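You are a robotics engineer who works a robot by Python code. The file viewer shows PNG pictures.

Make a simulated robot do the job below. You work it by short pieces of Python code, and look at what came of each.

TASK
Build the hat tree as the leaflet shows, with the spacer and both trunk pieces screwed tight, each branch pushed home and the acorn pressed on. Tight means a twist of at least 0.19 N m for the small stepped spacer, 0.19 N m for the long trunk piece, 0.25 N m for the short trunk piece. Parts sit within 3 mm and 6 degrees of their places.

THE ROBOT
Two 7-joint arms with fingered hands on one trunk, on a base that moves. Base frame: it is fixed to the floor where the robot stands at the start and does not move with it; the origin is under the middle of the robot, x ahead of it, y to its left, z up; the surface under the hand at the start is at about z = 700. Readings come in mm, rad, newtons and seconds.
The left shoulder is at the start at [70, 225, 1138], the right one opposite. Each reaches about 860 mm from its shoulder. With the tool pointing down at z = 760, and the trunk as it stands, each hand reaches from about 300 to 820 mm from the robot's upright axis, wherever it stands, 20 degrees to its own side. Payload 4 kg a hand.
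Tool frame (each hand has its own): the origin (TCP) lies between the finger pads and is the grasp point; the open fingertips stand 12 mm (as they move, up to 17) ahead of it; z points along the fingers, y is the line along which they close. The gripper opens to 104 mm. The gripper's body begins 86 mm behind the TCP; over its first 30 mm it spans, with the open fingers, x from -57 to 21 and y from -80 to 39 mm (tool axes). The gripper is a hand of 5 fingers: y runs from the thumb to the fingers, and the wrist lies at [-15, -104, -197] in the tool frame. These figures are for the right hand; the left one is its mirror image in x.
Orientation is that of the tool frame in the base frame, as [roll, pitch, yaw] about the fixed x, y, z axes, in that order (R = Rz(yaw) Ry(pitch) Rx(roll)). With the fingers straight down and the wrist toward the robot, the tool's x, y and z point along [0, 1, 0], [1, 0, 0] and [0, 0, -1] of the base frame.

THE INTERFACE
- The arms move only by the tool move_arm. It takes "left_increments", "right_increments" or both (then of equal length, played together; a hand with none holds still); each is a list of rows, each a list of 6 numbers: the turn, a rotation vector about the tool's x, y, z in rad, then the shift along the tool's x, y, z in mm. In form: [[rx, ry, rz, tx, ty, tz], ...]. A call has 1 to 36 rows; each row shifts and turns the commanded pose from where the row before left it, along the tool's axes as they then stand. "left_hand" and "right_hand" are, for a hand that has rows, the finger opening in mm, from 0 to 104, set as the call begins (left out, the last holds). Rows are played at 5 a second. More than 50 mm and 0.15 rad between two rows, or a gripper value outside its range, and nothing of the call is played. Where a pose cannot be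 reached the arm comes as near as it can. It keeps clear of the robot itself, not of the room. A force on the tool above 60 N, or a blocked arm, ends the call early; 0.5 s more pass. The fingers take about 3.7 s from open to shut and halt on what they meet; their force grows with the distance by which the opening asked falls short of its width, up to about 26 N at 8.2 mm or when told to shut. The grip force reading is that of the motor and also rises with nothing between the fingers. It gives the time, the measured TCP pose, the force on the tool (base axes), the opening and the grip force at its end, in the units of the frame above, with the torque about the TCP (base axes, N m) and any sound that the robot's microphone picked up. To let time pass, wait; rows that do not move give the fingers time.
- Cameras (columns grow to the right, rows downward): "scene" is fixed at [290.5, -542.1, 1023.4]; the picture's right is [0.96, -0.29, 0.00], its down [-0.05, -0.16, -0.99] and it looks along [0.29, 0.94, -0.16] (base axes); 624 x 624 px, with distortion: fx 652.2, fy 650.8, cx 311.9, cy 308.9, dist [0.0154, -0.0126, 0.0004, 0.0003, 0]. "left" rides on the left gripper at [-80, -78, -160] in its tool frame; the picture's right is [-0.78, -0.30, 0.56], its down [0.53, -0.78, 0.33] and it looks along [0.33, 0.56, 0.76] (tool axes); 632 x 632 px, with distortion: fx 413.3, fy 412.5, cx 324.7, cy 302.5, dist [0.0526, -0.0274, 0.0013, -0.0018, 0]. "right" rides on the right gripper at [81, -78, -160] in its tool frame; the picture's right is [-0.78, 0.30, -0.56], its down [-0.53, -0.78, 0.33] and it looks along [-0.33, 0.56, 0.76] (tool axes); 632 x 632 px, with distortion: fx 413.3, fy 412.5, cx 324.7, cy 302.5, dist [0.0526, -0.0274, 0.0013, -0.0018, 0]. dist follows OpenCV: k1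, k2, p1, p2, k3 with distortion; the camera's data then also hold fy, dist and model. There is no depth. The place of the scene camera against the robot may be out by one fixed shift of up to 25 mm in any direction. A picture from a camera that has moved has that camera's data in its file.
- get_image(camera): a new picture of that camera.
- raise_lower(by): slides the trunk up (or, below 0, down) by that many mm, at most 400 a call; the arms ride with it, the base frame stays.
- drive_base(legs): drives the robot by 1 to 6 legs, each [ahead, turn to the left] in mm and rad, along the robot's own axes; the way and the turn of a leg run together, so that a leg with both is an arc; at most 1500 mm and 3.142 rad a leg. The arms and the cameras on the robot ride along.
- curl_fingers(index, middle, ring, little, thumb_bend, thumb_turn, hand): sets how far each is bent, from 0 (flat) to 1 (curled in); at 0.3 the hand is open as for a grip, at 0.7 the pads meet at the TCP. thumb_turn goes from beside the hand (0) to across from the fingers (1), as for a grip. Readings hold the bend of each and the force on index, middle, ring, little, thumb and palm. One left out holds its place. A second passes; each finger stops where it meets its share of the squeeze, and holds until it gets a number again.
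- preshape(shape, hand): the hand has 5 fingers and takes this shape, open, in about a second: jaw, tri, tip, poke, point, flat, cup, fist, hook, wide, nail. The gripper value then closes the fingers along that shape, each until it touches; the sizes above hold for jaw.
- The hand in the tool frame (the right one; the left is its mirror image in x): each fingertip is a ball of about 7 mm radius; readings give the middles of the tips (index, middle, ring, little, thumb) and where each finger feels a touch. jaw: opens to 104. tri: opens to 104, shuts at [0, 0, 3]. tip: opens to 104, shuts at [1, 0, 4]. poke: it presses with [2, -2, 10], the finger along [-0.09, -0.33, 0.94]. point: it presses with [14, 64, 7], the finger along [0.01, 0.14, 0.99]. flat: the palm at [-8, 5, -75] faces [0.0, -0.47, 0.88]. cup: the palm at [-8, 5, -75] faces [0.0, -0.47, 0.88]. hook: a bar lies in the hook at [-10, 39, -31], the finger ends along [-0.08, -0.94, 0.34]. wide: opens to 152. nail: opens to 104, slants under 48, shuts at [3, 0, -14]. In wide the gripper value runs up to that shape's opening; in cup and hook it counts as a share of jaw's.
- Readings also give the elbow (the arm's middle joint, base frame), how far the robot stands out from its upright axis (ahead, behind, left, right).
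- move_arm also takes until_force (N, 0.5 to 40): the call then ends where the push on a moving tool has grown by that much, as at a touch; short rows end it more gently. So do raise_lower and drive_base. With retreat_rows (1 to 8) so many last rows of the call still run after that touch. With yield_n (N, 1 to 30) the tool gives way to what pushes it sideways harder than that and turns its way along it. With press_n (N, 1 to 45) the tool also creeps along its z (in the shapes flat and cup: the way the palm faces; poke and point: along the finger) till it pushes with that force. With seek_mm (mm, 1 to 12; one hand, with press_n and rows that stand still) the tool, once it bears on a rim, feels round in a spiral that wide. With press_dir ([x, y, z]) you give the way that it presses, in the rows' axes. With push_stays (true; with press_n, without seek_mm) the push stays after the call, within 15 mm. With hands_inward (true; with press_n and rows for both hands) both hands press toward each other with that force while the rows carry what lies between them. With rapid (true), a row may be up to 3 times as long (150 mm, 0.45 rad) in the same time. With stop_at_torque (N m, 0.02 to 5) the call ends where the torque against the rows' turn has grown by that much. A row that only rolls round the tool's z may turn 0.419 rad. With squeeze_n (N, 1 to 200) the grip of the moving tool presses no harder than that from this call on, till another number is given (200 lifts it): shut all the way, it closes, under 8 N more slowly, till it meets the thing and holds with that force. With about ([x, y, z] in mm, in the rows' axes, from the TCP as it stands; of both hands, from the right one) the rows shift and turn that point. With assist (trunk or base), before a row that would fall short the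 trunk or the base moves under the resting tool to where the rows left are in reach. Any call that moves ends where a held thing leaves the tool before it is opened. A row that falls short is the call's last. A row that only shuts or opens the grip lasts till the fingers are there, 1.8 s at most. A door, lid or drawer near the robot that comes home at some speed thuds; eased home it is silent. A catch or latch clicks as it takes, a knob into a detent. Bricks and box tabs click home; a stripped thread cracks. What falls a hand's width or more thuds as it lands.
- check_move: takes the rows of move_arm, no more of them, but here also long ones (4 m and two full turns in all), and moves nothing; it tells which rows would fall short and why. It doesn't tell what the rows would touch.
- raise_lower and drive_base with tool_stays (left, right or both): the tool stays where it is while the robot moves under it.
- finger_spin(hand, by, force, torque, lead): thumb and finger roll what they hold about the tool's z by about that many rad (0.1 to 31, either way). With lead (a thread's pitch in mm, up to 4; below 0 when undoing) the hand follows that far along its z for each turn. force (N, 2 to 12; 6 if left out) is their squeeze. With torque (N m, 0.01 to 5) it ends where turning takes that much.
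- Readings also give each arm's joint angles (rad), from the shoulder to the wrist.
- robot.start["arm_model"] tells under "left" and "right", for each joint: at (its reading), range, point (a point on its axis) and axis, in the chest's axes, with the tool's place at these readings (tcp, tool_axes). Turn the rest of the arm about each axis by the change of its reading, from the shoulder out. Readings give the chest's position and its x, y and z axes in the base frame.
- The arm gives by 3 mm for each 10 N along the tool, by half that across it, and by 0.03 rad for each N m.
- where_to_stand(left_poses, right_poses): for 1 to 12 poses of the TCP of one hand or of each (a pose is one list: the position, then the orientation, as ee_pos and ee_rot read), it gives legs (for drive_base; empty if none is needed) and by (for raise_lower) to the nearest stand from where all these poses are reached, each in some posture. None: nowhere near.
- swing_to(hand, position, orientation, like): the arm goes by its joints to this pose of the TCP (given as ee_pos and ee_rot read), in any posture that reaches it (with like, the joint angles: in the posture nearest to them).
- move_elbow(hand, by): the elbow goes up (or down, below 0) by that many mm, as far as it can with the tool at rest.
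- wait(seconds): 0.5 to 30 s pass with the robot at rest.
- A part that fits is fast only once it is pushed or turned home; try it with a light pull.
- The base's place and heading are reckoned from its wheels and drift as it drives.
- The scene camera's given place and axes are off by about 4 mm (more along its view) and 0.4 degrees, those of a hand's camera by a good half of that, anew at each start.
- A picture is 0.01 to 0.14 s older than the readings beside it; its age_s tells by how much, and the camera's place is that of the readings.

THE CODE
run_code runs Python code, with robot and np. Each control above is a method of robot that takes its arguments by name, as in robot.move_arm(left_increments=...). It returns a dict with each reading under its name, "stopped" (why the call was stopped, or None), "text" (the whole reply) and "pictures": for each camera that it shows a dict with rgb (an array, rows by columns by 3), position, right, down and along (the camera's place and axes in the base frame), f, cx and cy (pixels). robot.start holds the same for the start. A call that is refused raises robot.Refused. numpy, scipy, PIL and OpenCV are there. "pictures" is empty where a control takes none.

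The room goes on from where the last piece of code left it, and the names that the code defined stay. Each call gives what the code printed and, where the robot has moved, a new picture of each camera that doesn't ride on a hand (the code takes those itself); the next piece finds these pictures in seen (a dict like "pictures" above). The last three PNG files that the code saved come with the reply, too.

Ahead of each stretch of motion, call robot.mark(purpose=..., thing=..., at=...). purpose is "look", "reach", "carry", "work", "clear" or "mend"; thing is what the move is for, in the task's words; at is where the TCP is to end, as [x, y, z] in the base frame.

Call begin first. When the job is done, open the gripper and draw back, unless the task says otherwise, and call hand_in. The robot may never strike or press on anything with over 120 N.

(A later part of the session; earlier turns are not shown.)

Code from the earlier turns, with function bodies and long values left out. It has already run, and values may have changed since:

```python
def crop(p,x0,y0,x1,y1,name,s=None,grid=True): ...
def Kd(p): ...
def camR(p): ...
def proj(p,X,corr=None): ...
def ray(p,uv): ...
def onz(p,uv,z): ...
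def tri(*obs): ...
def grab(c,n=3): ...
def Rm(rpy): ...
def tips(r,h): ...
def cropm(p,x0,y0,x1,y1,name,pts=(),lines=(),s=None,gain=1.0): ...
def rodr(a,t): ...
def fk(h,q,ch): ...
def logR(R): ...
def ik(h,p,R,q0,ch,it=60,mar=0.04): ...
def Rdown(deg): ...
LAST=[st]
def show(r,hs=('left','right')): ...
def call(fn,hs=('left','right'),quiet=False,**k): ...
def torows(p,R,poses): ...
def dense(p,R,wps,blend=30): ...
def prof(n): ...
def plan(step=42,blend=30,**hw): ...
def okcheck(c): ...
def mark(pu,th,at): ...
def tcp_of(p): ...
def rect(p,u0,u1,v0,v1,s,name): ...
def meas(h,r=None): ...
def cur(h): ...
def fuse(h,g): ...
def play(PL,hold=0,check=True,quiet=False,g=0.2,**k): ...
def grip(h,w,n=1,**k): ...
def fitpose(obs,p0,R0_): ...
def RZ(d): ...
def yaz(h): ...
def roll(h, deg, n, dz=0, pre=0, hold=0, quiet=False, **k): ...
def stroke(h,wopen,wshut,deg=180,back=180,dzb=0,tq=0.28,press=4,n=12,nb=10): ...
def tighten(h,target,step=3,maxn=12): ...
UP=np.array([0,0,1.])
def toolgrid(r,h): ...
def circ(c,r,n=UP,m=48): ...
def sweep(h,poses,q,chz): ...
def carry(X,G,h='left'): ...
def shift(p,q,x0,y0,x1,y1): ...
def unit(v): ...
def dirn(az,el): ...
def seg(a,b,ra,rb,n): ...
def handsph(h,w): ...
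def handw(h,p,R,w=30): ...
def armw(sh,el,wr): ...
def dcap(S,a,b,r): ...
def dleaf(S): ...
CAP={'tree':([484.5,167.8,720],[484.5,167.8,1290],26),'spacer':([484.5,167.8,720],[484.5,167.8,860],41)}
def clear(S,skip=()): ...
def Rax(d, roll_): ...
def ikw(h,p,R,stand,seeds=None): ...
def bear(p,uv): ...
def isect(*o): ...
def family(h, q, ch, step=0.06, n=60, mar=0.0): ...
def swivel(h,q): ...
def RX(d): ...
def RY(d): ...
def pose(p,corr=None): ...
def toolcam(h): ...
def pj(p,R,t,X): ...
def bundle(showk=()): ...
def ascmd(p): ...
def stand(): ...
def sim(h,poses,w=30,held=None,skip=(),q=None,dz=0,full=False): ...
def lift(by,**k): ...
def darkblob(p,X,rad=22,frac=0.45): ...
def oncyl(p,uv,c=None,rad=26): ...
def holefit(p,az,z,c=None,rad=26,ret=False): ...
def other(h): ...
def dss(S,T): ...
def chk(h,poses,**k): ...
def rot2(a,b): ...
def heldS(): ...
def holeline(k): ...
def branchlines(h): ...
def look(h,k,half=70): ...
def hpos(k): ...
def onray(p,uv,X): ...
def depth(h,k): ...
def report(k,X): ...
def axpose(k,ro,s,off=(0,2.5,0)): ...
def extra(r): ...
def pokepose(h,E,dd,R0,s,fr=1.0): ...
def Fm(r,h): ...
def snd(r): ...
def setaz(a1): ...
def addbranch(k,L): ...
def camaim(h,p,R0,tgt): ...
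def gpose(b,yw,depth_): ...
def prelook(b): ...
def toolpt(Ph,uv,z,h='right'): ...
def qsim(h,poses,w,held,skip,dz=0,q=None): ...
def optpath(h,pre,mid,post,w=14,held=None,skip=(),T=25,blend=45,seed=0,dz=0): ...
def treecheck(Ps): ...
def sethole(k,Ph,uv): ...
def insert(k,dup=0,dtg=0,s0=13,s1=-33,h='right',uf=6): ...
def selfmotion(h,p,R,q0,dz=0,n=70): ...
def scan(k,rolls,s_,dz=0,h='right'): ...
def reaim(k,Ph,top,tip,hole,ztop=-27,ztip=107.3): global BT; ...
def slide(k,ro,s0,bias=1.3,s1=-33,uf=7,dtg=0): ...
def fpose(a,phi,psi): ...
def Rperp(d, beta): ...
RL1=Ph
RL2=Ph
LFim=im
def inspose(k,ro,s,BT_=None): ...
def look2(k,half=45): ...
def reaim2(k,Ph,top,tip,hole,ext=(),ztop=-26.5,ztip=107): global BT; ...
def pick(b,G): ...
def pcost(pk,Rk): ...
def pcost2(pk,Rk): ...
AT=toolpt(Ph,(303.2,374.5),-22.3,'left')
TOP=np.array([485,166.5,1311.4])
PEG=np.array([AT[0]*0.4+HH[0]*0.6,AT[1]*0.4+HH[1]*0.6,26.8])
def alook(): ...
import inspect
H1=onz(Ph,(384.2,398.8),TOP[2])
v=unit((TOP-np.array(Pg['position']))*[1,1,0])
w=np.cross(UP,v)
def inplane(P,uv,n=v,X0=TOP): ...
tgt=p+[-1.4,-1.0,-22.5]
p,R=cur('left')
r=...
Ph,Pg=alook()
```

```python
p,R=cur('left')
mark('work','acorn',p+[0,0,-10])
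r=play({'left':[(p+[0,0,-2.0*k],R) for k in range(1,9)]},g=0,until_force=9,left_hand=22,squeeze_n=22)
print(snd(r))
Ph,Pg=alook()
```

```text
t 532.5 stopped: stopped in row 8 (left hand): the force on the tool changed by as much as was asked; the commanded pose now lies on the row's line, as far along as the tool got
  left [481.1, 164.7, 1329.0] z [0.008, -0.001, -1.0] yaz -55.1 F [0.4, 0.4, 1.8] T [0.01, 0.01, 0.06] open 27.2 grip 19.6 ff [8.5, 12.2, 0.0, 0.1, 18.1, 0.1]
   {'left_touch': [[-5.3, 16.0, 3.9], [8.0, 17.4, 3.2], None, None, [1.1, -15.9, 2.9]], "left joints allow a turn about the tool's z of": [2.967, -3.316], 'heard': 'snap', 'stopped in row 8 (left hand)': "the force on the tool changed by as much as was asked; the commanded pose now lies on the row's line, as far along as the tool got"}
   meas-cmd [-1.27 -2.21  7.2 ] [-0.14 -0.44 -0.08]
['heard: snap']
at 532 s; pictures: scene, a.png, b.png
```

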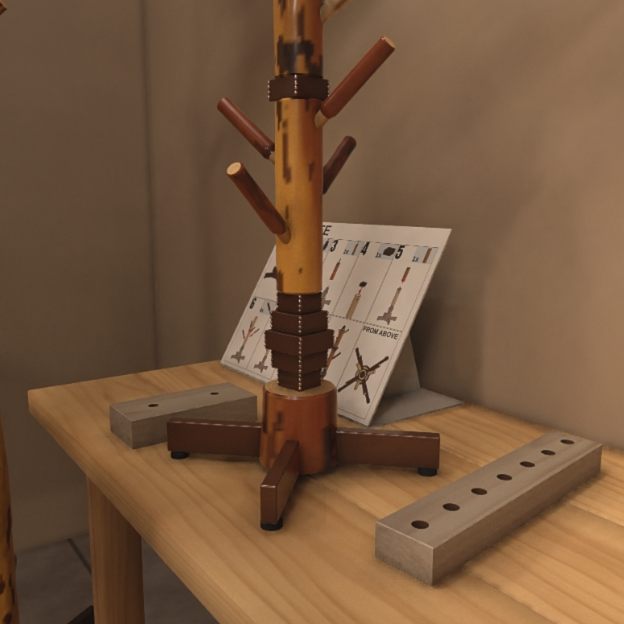

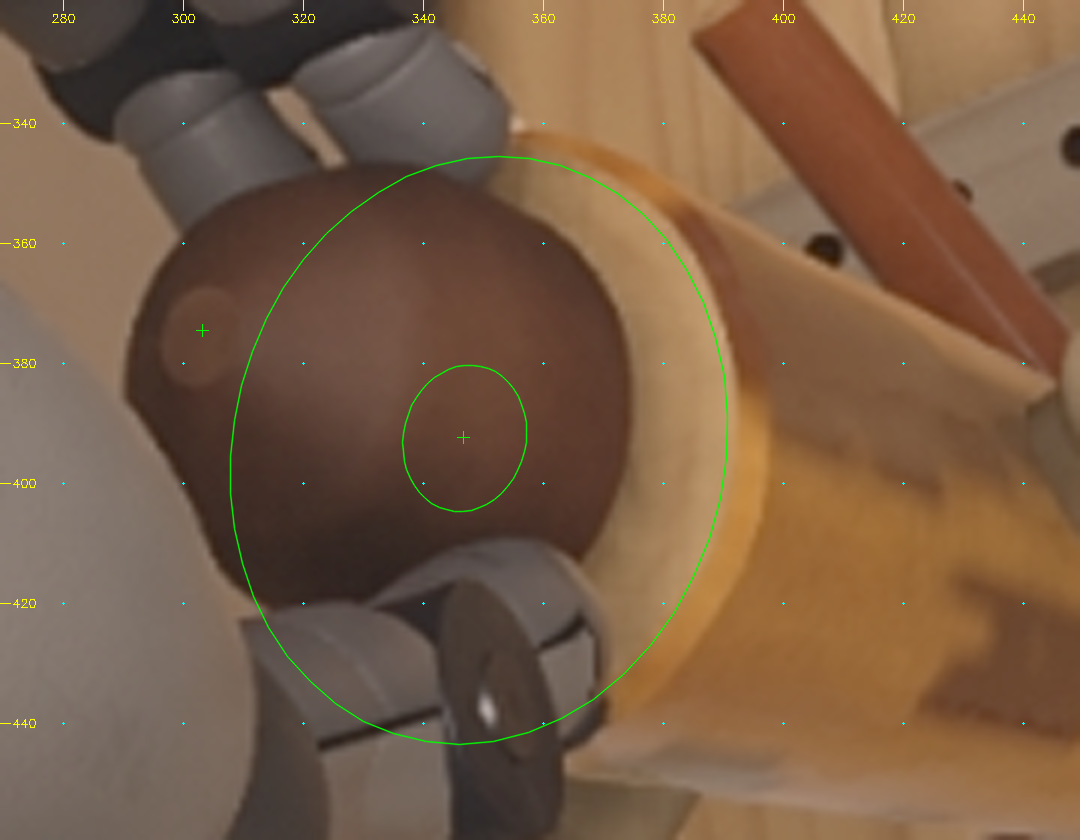

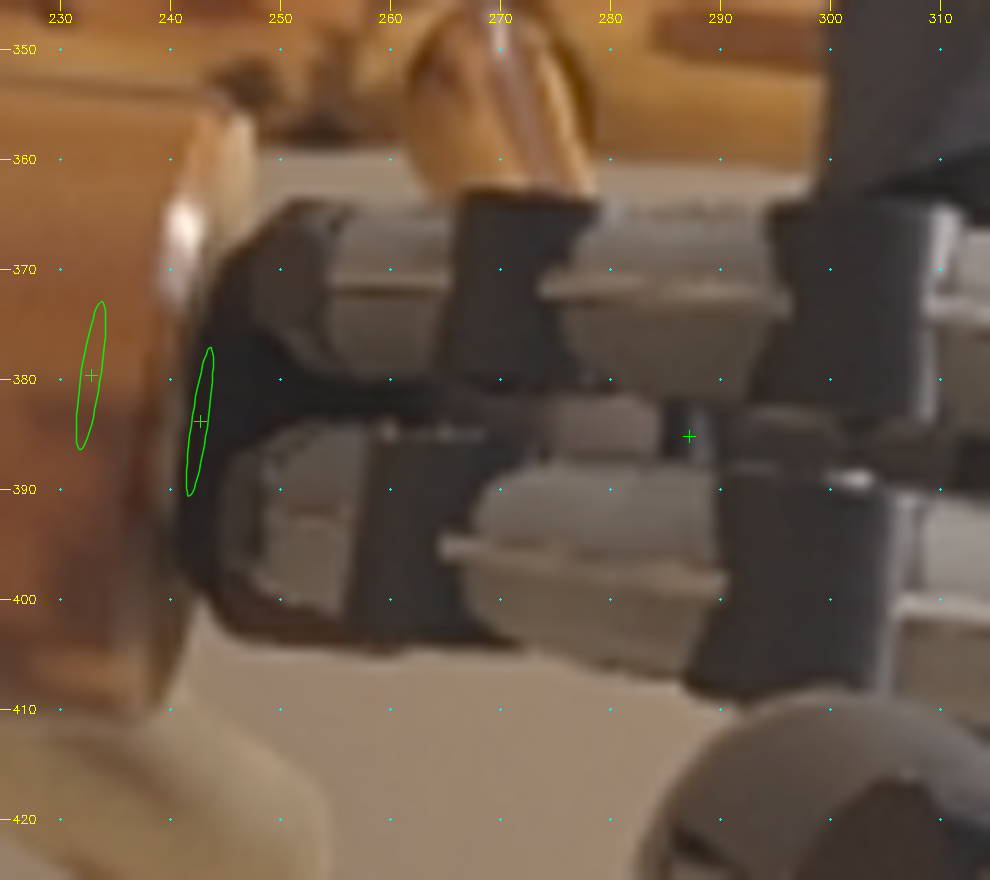

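```python
p,R=cur('left');Pg_home=Pg
mark('work','acorn',p+[0,0,2])
r=play({'left':[(p+[0,0,0.7*k],R) for k in range(1,6)]},g=0,until_force=4.5)
print(snd(r))
Ph,Pg=alook()
```

```text
t 534.3 stopped: stopped in row 5 (left hand): the force on the tool changed by as much as was asked; the commanded pose now lies on the row's line, as far along as the tool got
  left [481.3, 165.0, 1329.4] z [0.005, -0.001, -1.0] yaz -55.1 F [0.3, -0.3, -1.6] T [-0.03, -0.01, -0.03] open 27.2 grip 15.1 ff [6.5, 10.1, 0.0, 0.0, 14.2, 0.0]
   {'left_touch': [[-6.3, 16.5, 4.0], [8.4, 18.2, 4.1], None, None, [1.0, -16.1, 2.5]], "left joints allow a turn about the tool's z of": [2.967, -3.316], 'stopped in row 5 (left hand)': "the force on the tool changed by as much as was asked; the commanded pose now lies on the row's line, as far along as the tool got"}
   meas-cmd [ 0.2  0.3 -3.1] [-0.14 -0.24 -0.03]
[]
at 534 s; pictures: scene, a.png, b.png
```

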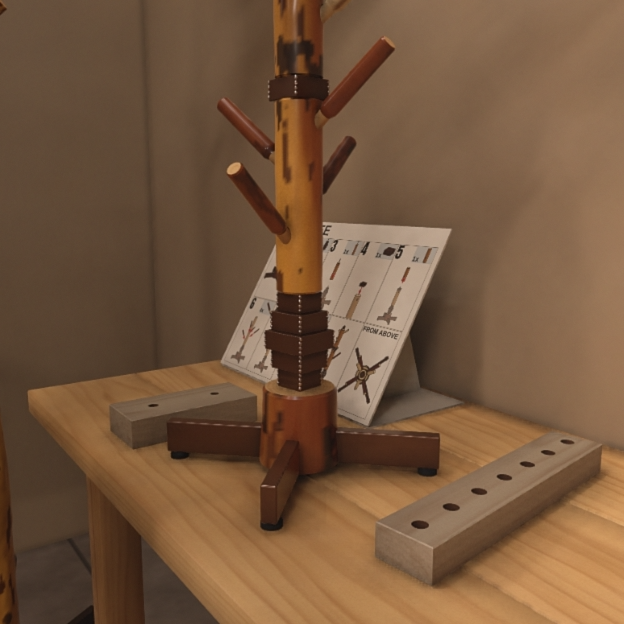

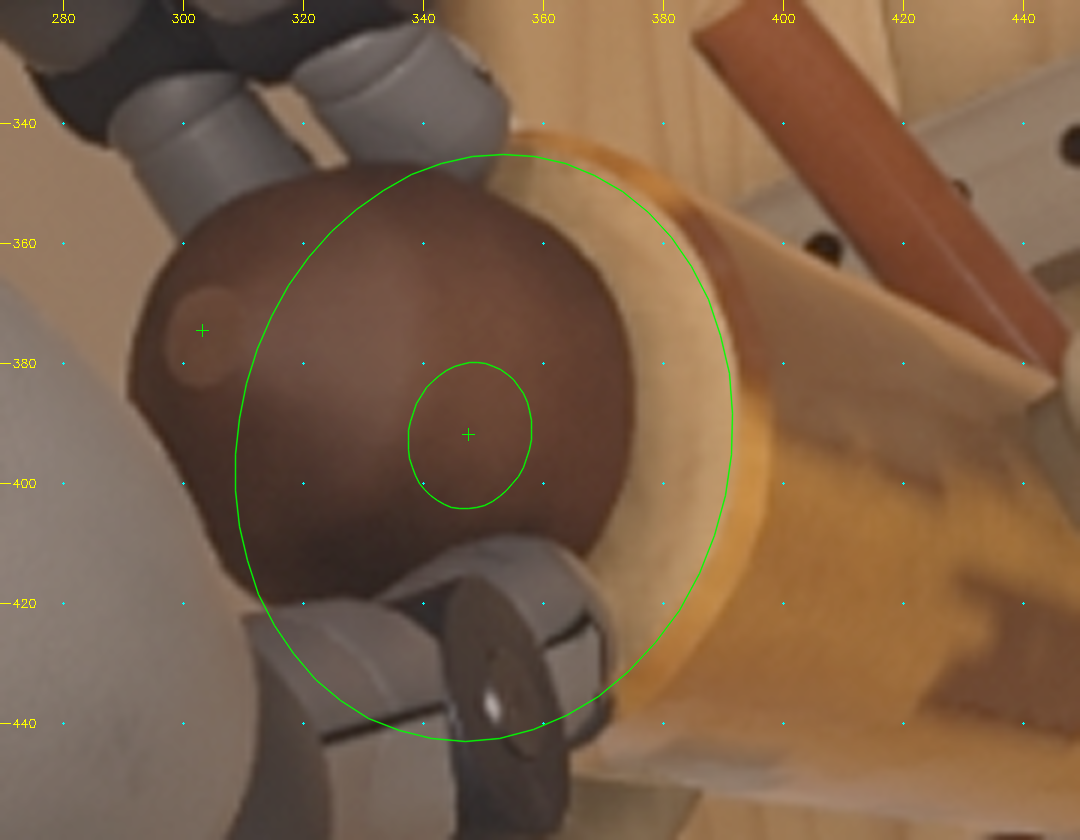

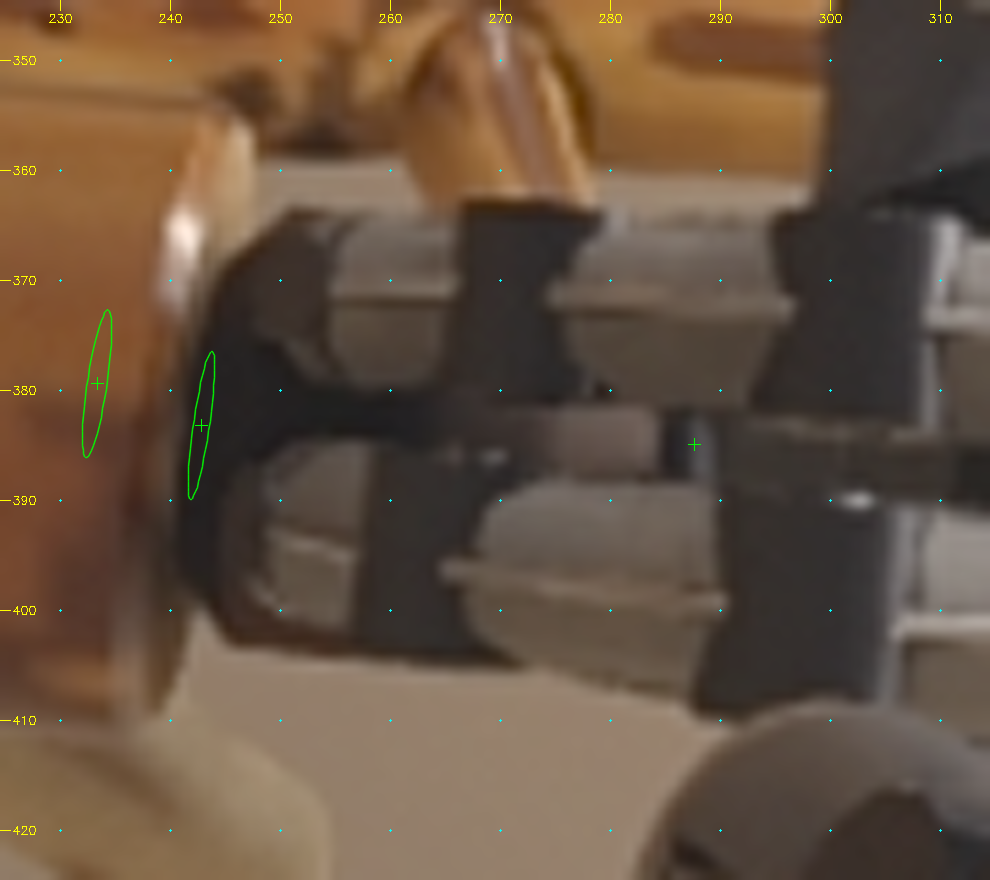

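```python
p,R=cur('left')
print(LAST[0]['text'])
print({k:(np.round(v[0]),np.round(v[1]),v[2]) if len(v)==3 else v for k,v in CAP.items()} if isinstance(CAP,dict) else CAP)
```

```text
time: 534.3
left_ee_pos: [481.3, 165.0, 1329.4]
left_ee_rot: [3.138, -0.003, 0.61]
left_wrist_force: [0.3, -0.3, -1.6]
left_wrist_torque: [-0.03, -0.01, -0.03]
left_opening: 27.2
left_grip_force: 15.1
left_shape: tri
left_bend: [0.6, 0.59, 1.0, 1.0, 0.59, 1.0]
left_finger forces: [6.5, 10.1, 0.0, 0.0, 14.2, 0.0]
left_fingertips: [[-9.2, 20.3, 3.3], [8.6, 22.5, 4.4], [25.1, -3.5, -65.1], [36.9, -6.0, -70.8], [-0.2, -20.5, 3.2]]
left_touch: [[-6.3, 16.5, 4.0], [8.4, 18.2, 4.1], -, -, [1.0, -16.1, 2.5]]
left_joint angles: [1.433, 0.571, -1.11, 1.953, 1.564, -1.323, 0.058]
left_elbow: [266.4, 495.1, 1405.6]
right_ee_pos: [577.1, -2.0, 1367.6]
right_ee_rot: [2.663, 1.019, -1.835]
right_wrist_force: [0.7, -0.2, 0.0]
right_wrist_torque: [-0.01, -0.01, -0.03]
right_opening: 31.8
right_grip_force: 0.1
right_shape: tri
right_bend: [0.58, 0.58, 0.95, 0.96, 0.57, 1.0]
right_finger forces: [0.1, 0.1, 0.0, 0.0, 0.0, 0.0]
right_fingertips: [[9.2, 21.8, 3.8], [-7.8, 23.4, 4.1], [-24.5, -7.3, -56.7], [-36.0, -7.2, -62.0], [-0.3, -24.0, 3.5]]
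right_joint angles: [1.199, 0.833, -0.911, 1.339, 2.635, -1.834, -2.384]
right_elbow: [488.7, -327.6, 1361.1]
left joints allow a turn about the tool's z of: [2.967, -3.316]
trunk travel left (down, up): [-930.0, 10.0]
robot x, y, heading: [61.7, 10.8, 0.342]
stands out: [638.0, 270.0, 462.0, 535.0]
chest position: [60.9, 10.1, 1436.0]
chest axes: [[0.9438, 0.3304, -0.0005], [-0.3304, 0.9438, 0.0002], [0.0005, -0.0001, 1.0]]
stopped in row 5 (left hand): the force on the tool changed by as much as was asked; the commanded pose now lies on the row's line, as far along as the tool got
{'tree': (array([485., 166., 720.]), array([ 485.,  166., 1295.]), 26), 'spacer': (array([485., 166., 720.]), array([485., 166., 850.]), 41), 'rs': (array([ 594., -441.,    0.]), array([ 594., -441., 1700.]), 45), 'rsb': (array([ 594., -441., 1090.]), array([ 476, -420, 1215]), 28), 'rsb2': (array([ 594., -441., 1460.]), array([ 490, -450, 1560]), 30), 'ls': (array([ 30., 748.,   0.]), array([  30.,  748., 1700.]), 48), 'lsb': (array([  30.,  748., 1260.]), array([ 125.,  743., 1334.]), 25), 'leg64': (array([485., 166., 738.]), array([553., 306., 738.]), 11), 'leg154': (array([485., 166., 738.]), array([346., 234., 738.]), 11), 'leg244': (array([485., 166., 738.]), array([417.,  27., 738.]), 11), 'leg334': (array([485., 166., 738.]), array([624.,  99., 738.]), 11), 'collar': (array([ 485.,  166., 1118.]), array([ 485.,  166., 1124.]), 32), 'lsb2': (array([  30.,  748., 1110.]), array([ -70.,  671., 1182.]), 28), 'h2': (array([ 505.,  183., 1009.]), array([ 563.,  230., 1076.]), 10), 'h3': (array([ 469.,  187., 1049.]), array([ 421.,  244., 1116.]), 10), 'h1': (array([465., 150., 969.]), array([ 407.,  103., 1036.]), 10), 'h4': (array([ 501.,  146., 1088.]), array([ 549.,   89., 1155.]), 10),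 's3': (array([ 507.,  152., 1196.]), array([ 544.,  128., 1236.]), 10), 's2': (array([ 486.,  192., 1276.]), array([ 489.,  237., 1316.]), 10), 's1': (array([ 462.,  155., 1236.]), array([ 422.,  135., 1276.]), 10)}
at 534 s; pictures: none, as the robot has not moved
```

```python
p,R=cur('left')
W=[(p+[0,0,60],R),(p+[-70,30,105],R)]
PL=plan(step=30,blend=25,left=W)
o=chk('left',PL['left'],w=52,skip=('tree',))
if max(x['err'] for x in o)<3:
    mark('clear','acorn',W[-1][0])
    r=grip('left',52,1)
    PL=plan(step=30,blend=25,left=W)
    r=play(PL);print(snd(r))
    Ps=grab('scene');treecheck(Ps)
    Ph=grab('left');Pg=grab('right')
    from PIL import Image
    Image.fromarray(Ph['rgb']).resize((1100,1100),Image.LANCZOS).save('a.png')
    Image.fromarray(np.rot90(Pg['rgb']).copy()).resize((1100,1100),Image.LANCZOS).save('c.png')
    u=proj(Pg,TOP+[0,0,15]);cropm(Pg,u[0]-45,u[1]-40,u[0]+45,u[1]+40,'b.png',[TOP],[],gain=1.4,s=11)
```

```text
left 6 rows: err 0.0 margin 0.48 hand (37, 's2') arm (178, 's2') held (999, '') elbow [ 240.  516. 1460.] sw 68 [ 1.62  0.68 -0.93  2.04  1.83 -1.5   0.16]
  other arm 110
   every row is in reach
t 535.8 stopped: None
  left [480.8, 166.6, 1329.9] z [0.009, -0.002, -1.0] yaz -55.2 F [0.3, 0.3, -0.7] T [0.03, -0.01, 0.02] open 51.8 grip 0.1 ff [0.1, 0.0, 0.0, 0.1, 0.1, 0.1]
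   {'left_mean force': [0.24, -0.19, -0.56], 'right_mean force': [0.13, -0.25, 0.06], "left joints allow a turn about the tool's z of": [2.967, -3.316]}
   meas-cmd [-0.5  1.6  0.5] [-0.18 -0.48 -0.2 ]
t 537.5 stopped: None
  left [412.2, 195.3, 1435.6] z [0.004, 0.002, -1.0] yaz -55.2 F [0.0, 0.1, -0.3] T [-0.01, -0.02, -0.03] open 51.8 grip 0.0 ff [0.0, 0.0, 0.0, 0.0, 0.0, 0.1]
   {"left joints allow a turn about the tool's z of": [2.793, -3.491]}
   meas-cmd [0.9 0.3 1.2] [ 0.03 -0.19 -0.14]
[]
{'foot': ([-0.02, -0.04], 0.995), 'hub': ([-0.01, -0.05], 0.996), 'spedge': ([0.03, 0.03], 0.997), 'hole': ([-0.03, 0.15], 0.993), 'shortpat': ([0.14, 0.12], 0.983)}
at 537 s; pictures: scene, a.png, c.png, b.png
```

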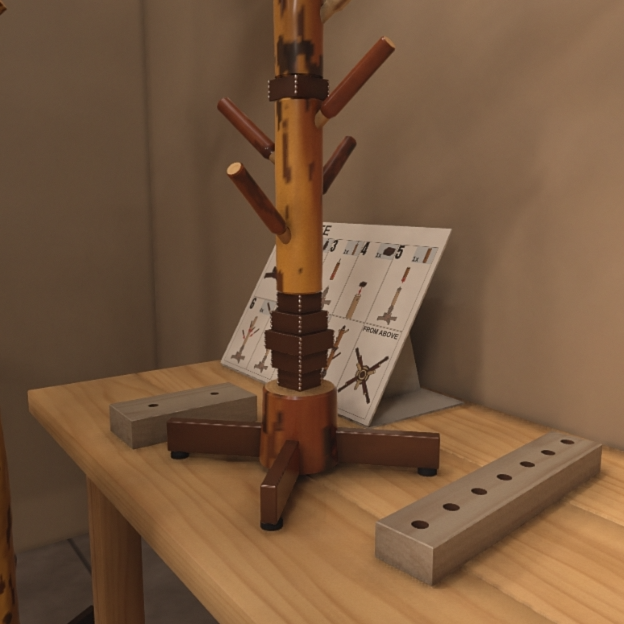

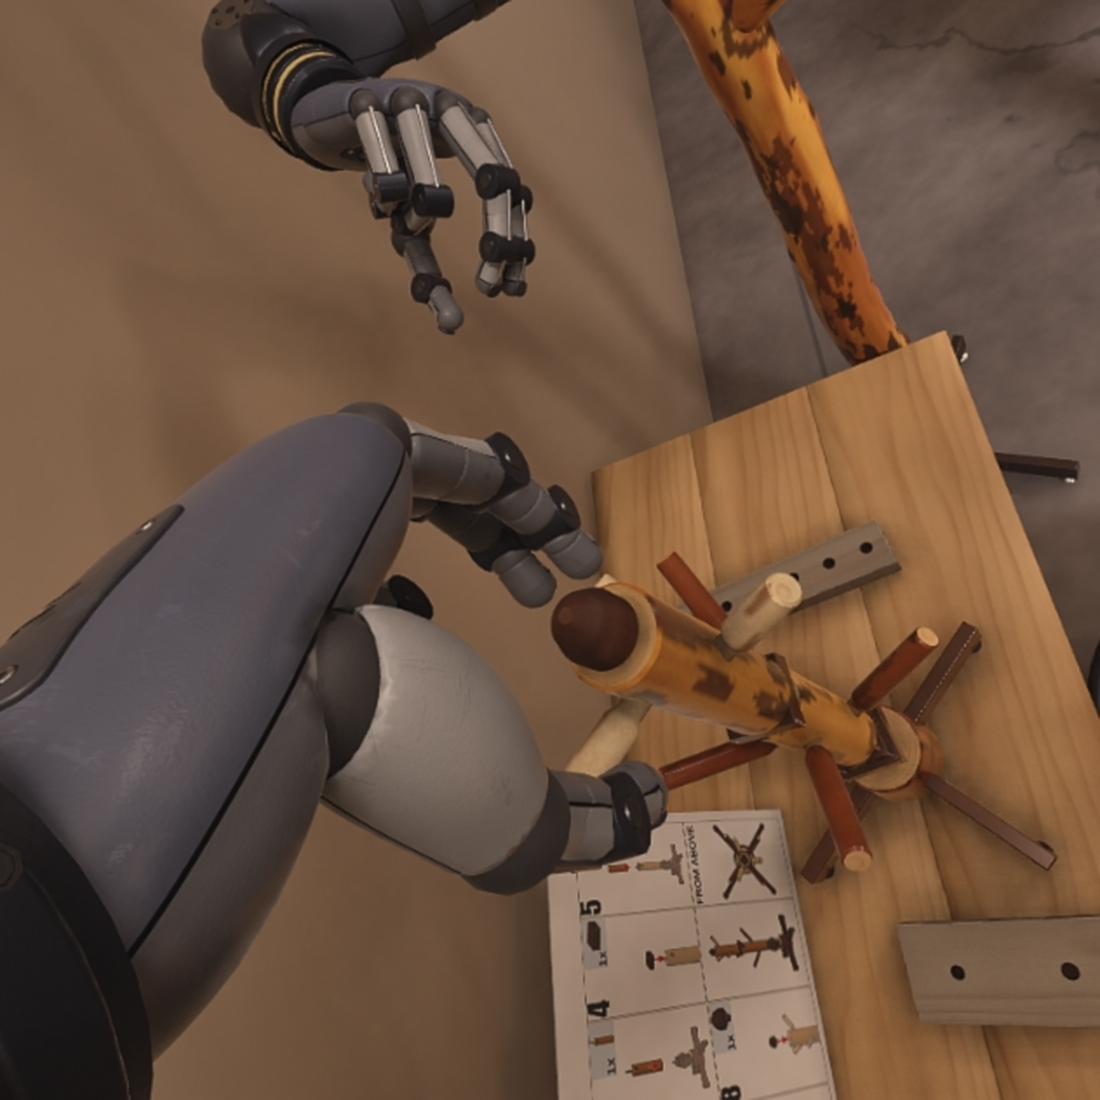

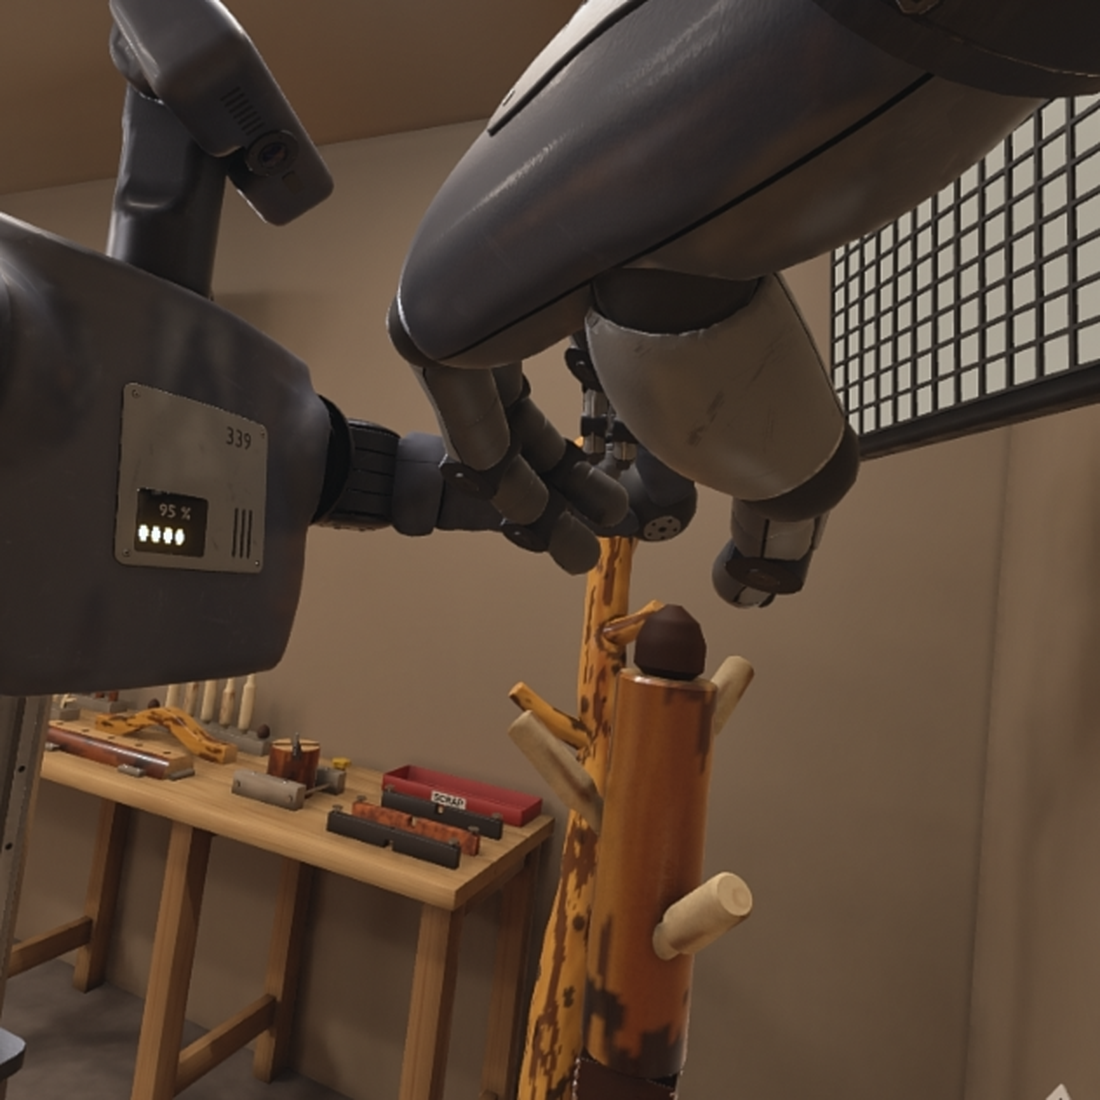

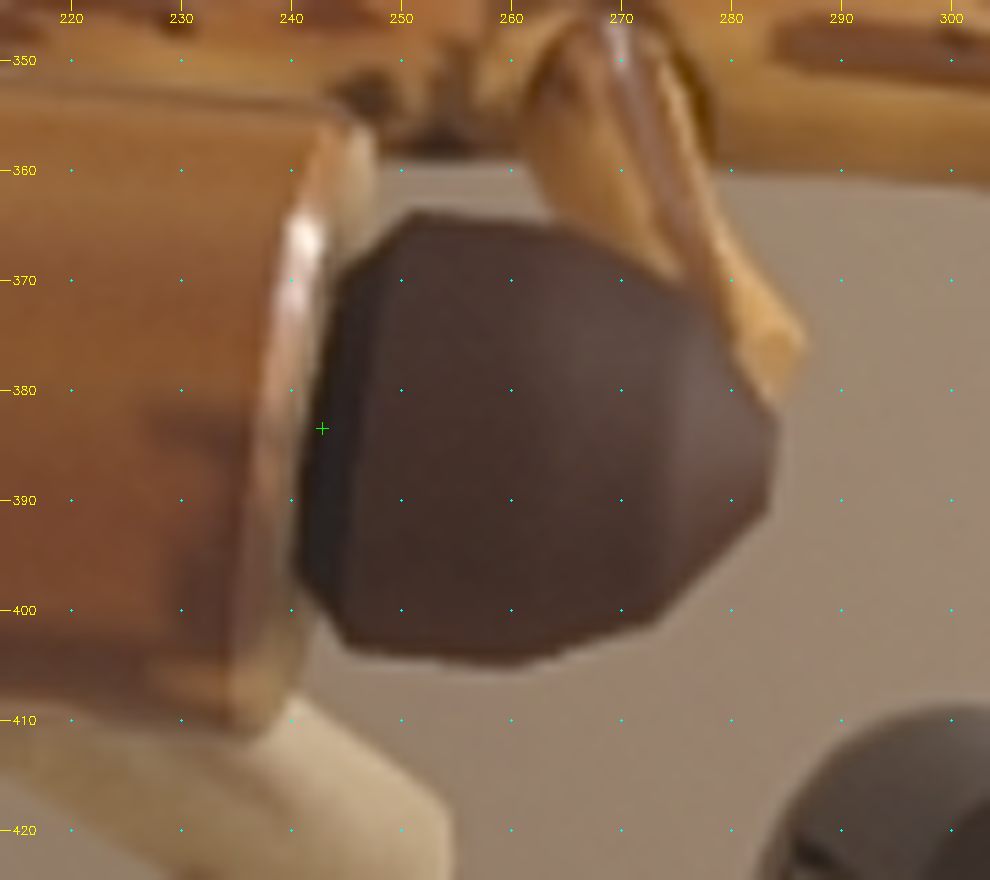

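```python
names=[k for k,v in globals().items() if isinstance(v,dict) and 'rgb' in v];print(names)
import os;print(sorted(os.listdir('.')))
def avg(cam,n=10):
    P=grab(cam);A=P['rgb'].astype(float)
    for i in range(n-1): A+=grab(cam)['rgb']
    P=dict(P);P['rgb']=(A/n).round().astype(np.uint8);return P
Ps=avg('scene',3);Ph=avg('left',3)
cropm(Ps,200,0,420,260,'a.png',[],[],gain=1.4,s=4)
im=Image.fromarray(np.rot90(Ph['rgb'][455:632,305:490],-1).copy()).resize((177*6,185*6),Image.BICUBIC);Image.fromarray(np.clip(np.array(im)*1.6,0,255).astype(np.uint8)).save('b.png')
cropm(Ph,310,300,620,520,'c.png',[],[],gain=1.4,s=4)
```

```text
['S0', 'L0', 'R0', 'L1', 'S1', 'L2', 'S2', 'L3', 'S3', 'L4', 'S4', 'S5', 'S6', 'L6', 'S7', 'S8', 'S9', 'S10', 'L11', 'S11', 'L11c', 'L12', 'S12', 'L13', 'S13', 'L14', 'S14', 'S15', 'S16', 'L16', 'S17', 'L17', 'R17', 'S18', 'L18', 'R18', 'S19', 'L19', 'R19', 'R20', 'S20', 'R20c', 'R20b', 'L20', 'R21', 'R22', 'S23', 'L23', 'R23', 'S24', 'L24', 'R25', 'S25', 'L25', 'R26', 'R27', 'S28', 'L28', 'R28', 'S29', 'L29', 'S30', 'S31', 'L31', 'S32', 'L32', 'R32', 'L33', 'S33', 'L34', 'S34', 'L35', 'S35', 'L36', 'S36', 'Ph', 'Pg', 'Ps', 'Pg0', 'Pg1', 'Pg2', 'Ps2', 'S37', 'S38', 'R38', 'L38', 'S39', 'L39', 'R39', 'P_', 'S40', 'R40', 'L40', 'S41', 'R41', 'L41', 'S42', 'R42', 'L42', 'S43', 'R43', 'L43', 'S44', 'R44', 'L44', 'S45', 'L45', 'S46', 'L46', 'L47', 'S48', 'L48', 'S49', 'R49', 'L49', 'S50', 'R50', 'L50', 'S51', 'R51', 'L51', 'S52', 'R52', 'L52', 'S_', 'S53', 'S54', 'R54', 'SREF', 'L55', 'Ph2', 'Sa', 'Sb', 'Sc', 'S60', 'L60', 'R60', 'R61', 'RL1', 'RL2', 'PB0', 'PB1', 'PB2', 'Pg3', 'RT0', 'LA0', 'Pg_home']
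['.link', '.mark', '.new', '.shown', 'a.png', 'b.png', 'c.png', 'left0.png', 'now.json', 'pics', 'printed.txt', 'right0.png', 'scene0.png']
at 537 s; pictures: a.png, b.png, c.png
```

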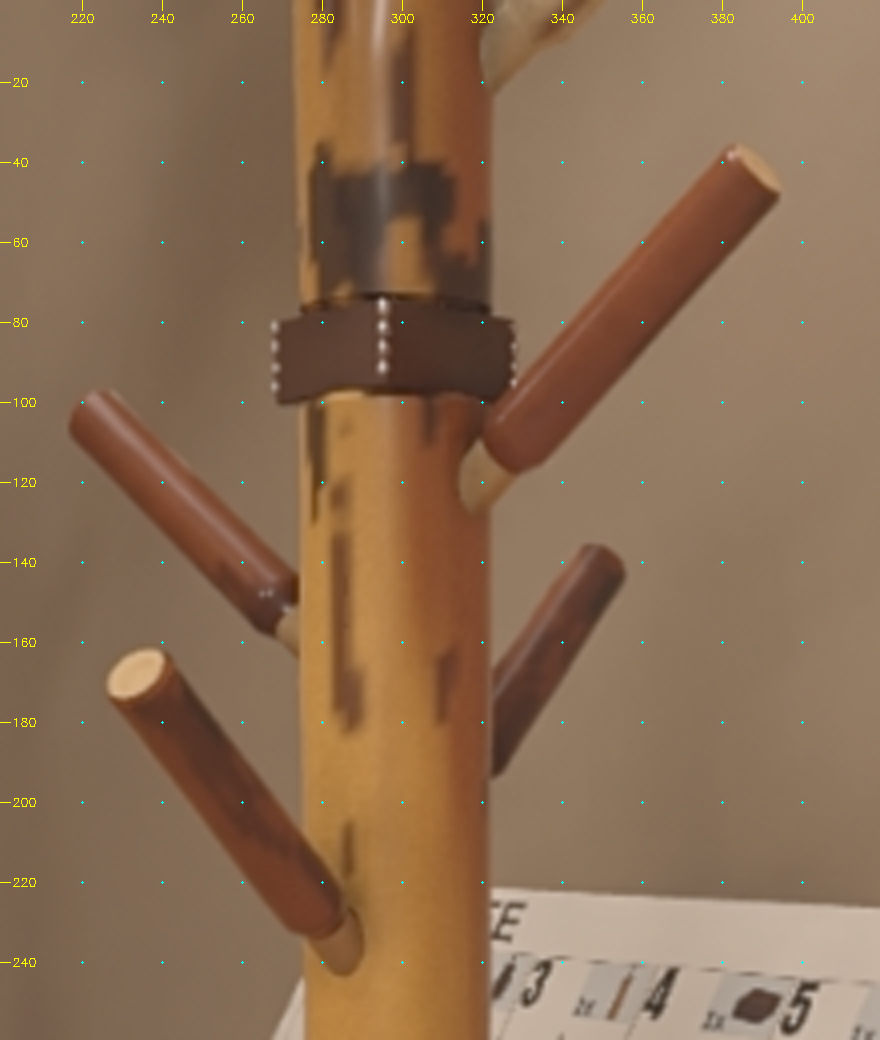

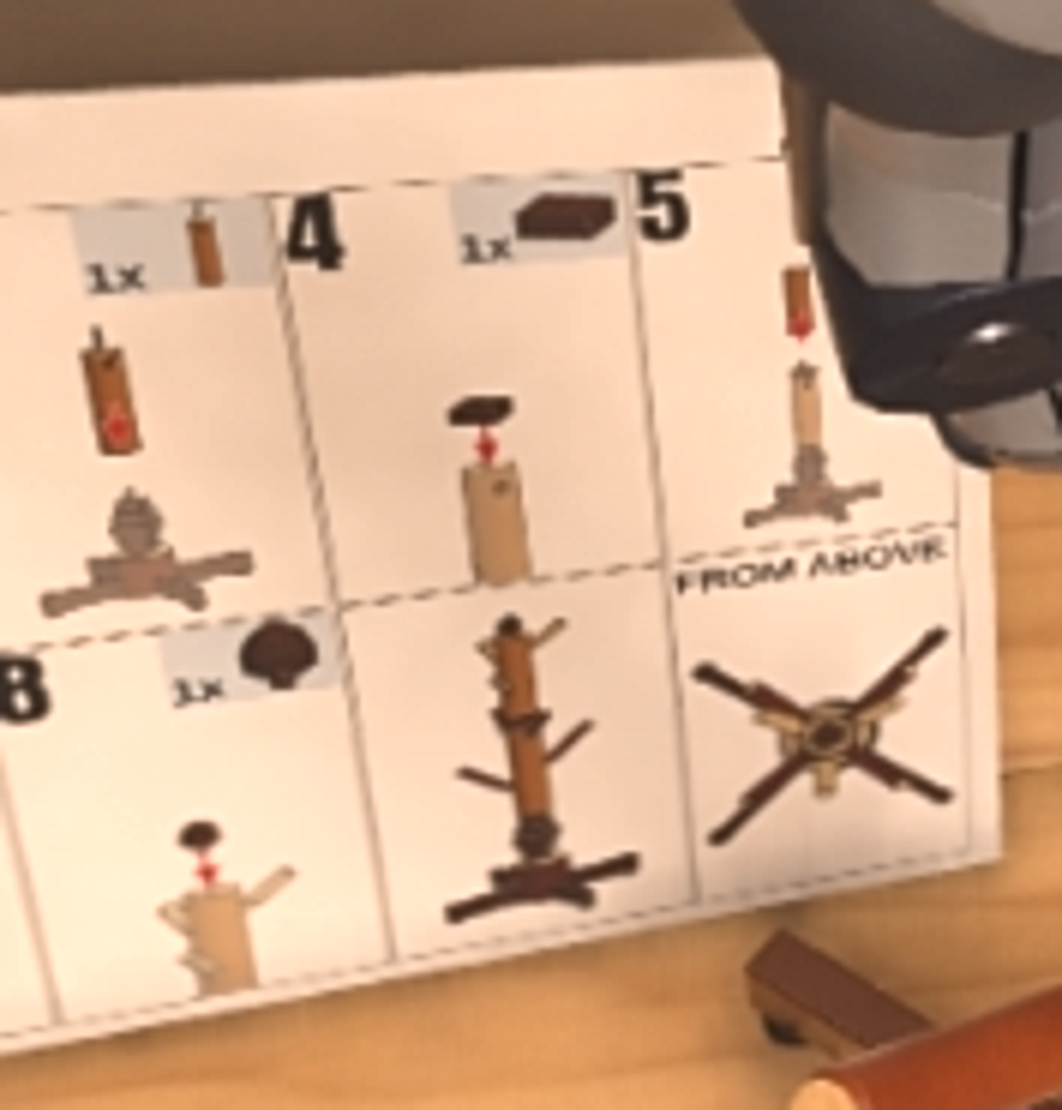

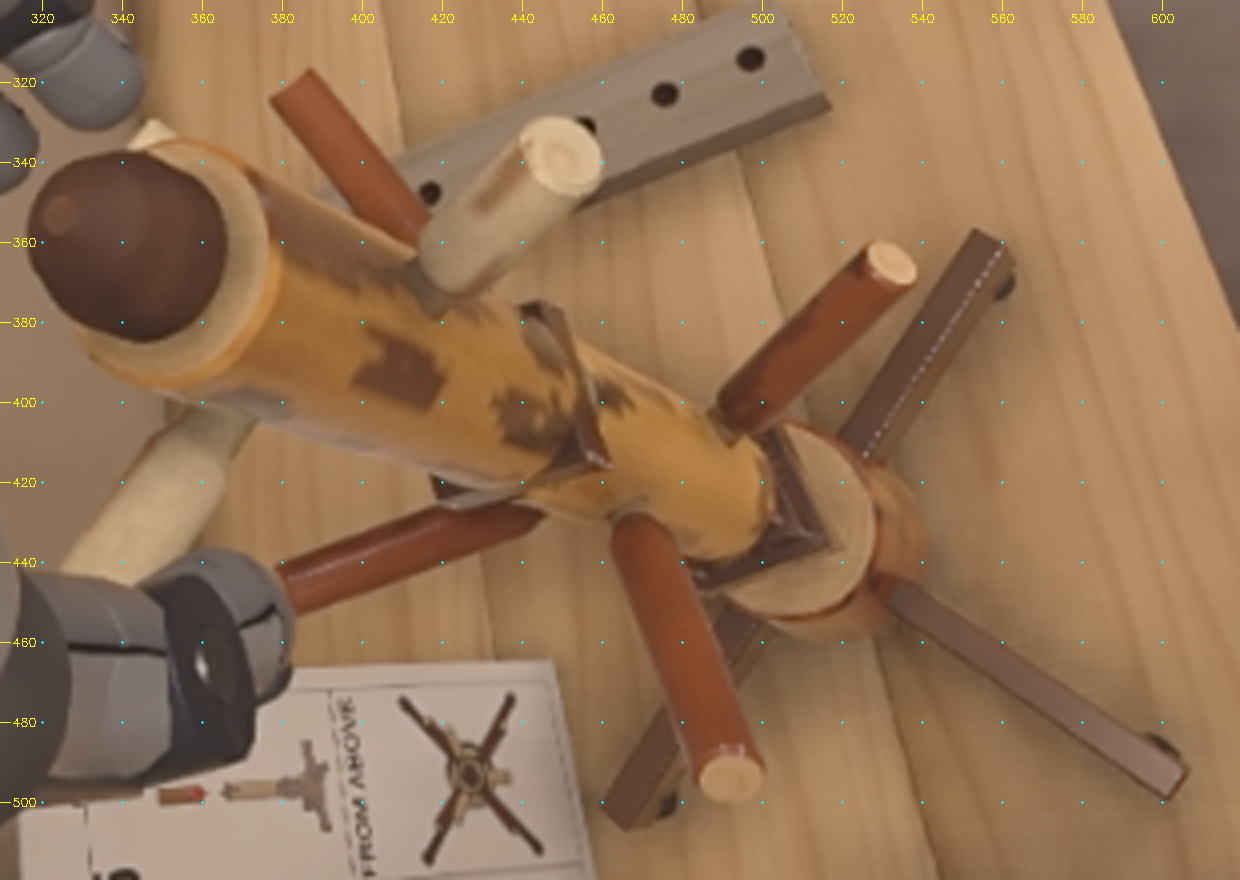

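```python
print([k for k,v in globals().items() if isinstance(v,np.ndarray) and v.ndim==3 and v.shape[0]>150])
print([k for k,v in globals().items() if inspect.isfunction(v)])
Image.fromarray(np.hstack([RL1['rgb'],RL2['rgb']])).save('a.png')
```

```text
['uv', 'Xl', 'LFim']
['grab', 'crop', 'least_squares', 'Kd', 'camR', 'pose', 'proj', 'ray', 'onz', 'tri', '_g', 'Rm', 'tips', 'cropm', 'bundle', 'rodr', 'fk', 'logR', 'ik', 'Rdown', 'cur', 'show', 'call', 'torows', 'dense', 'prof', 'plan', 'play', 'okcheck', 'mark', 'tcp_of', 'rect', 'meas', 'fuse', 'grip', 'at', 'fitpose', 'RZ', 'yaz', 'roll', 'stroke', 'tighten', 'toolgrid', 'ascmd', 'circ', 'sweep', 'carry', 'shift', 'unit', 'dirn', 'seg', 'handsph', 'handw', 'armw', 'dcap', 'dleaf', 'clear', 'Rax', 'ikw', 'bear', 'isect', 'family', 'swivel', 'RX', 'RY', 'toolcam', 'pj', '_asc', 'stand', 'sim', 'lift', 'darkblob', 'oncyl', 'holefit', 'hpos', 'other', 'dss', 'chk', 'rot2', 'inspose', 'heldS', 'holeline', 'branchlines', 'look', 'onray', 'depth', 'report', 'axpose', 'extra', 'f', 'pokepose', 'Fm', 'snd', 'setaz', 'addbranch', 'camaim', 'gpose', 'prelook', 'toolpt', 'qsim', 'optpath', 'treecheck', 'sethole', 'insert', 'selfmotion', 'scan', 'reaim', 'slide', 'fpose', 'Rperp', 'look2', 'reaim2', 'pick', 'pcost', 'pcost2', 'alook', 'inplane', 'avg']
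at 537 s; pictures: a.png
```

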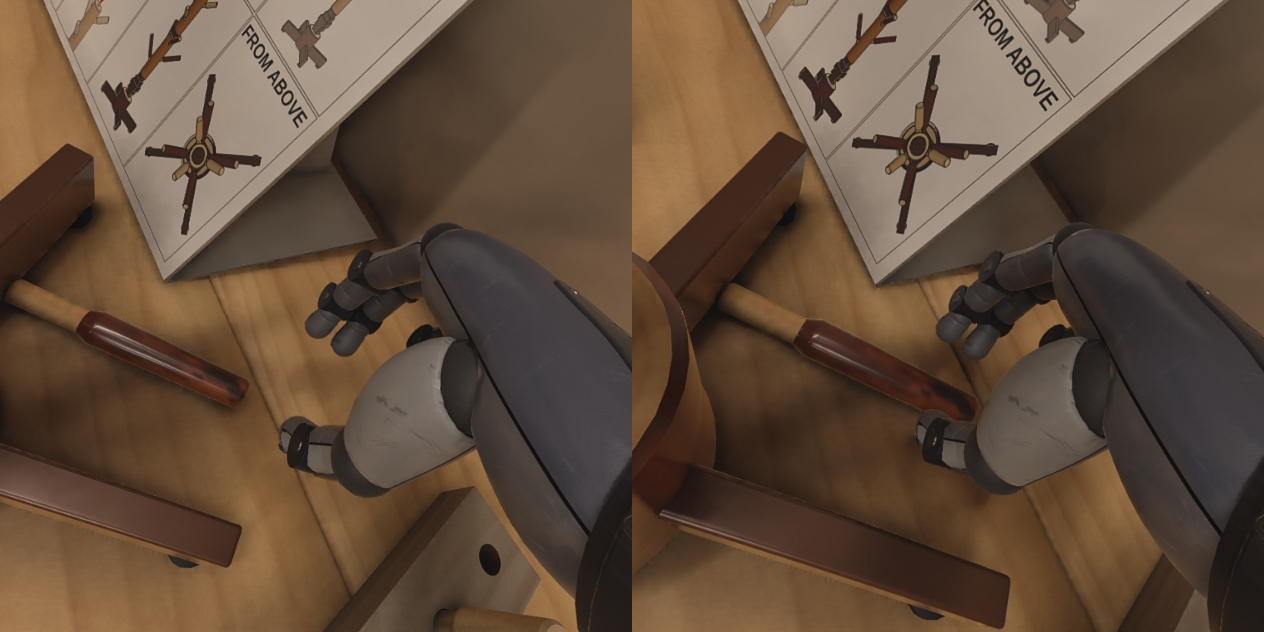

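```python
print(LFim.shape,LFim.dtype)
im=Image.fromarray(np.clip(LFim.astype(float)*1.2,0,255).astype(np.uint8));print(im.size);im.thumbnail((1400,1400));im.save('a.png')
cropm(RL2,140,0,380,245,'b.png',[],[],gain=1.7,s=5)
```

```text
(1000, 1000, 3) uint8
(1000, 1000)
at 537 s; pictures: a.png, b.png
```

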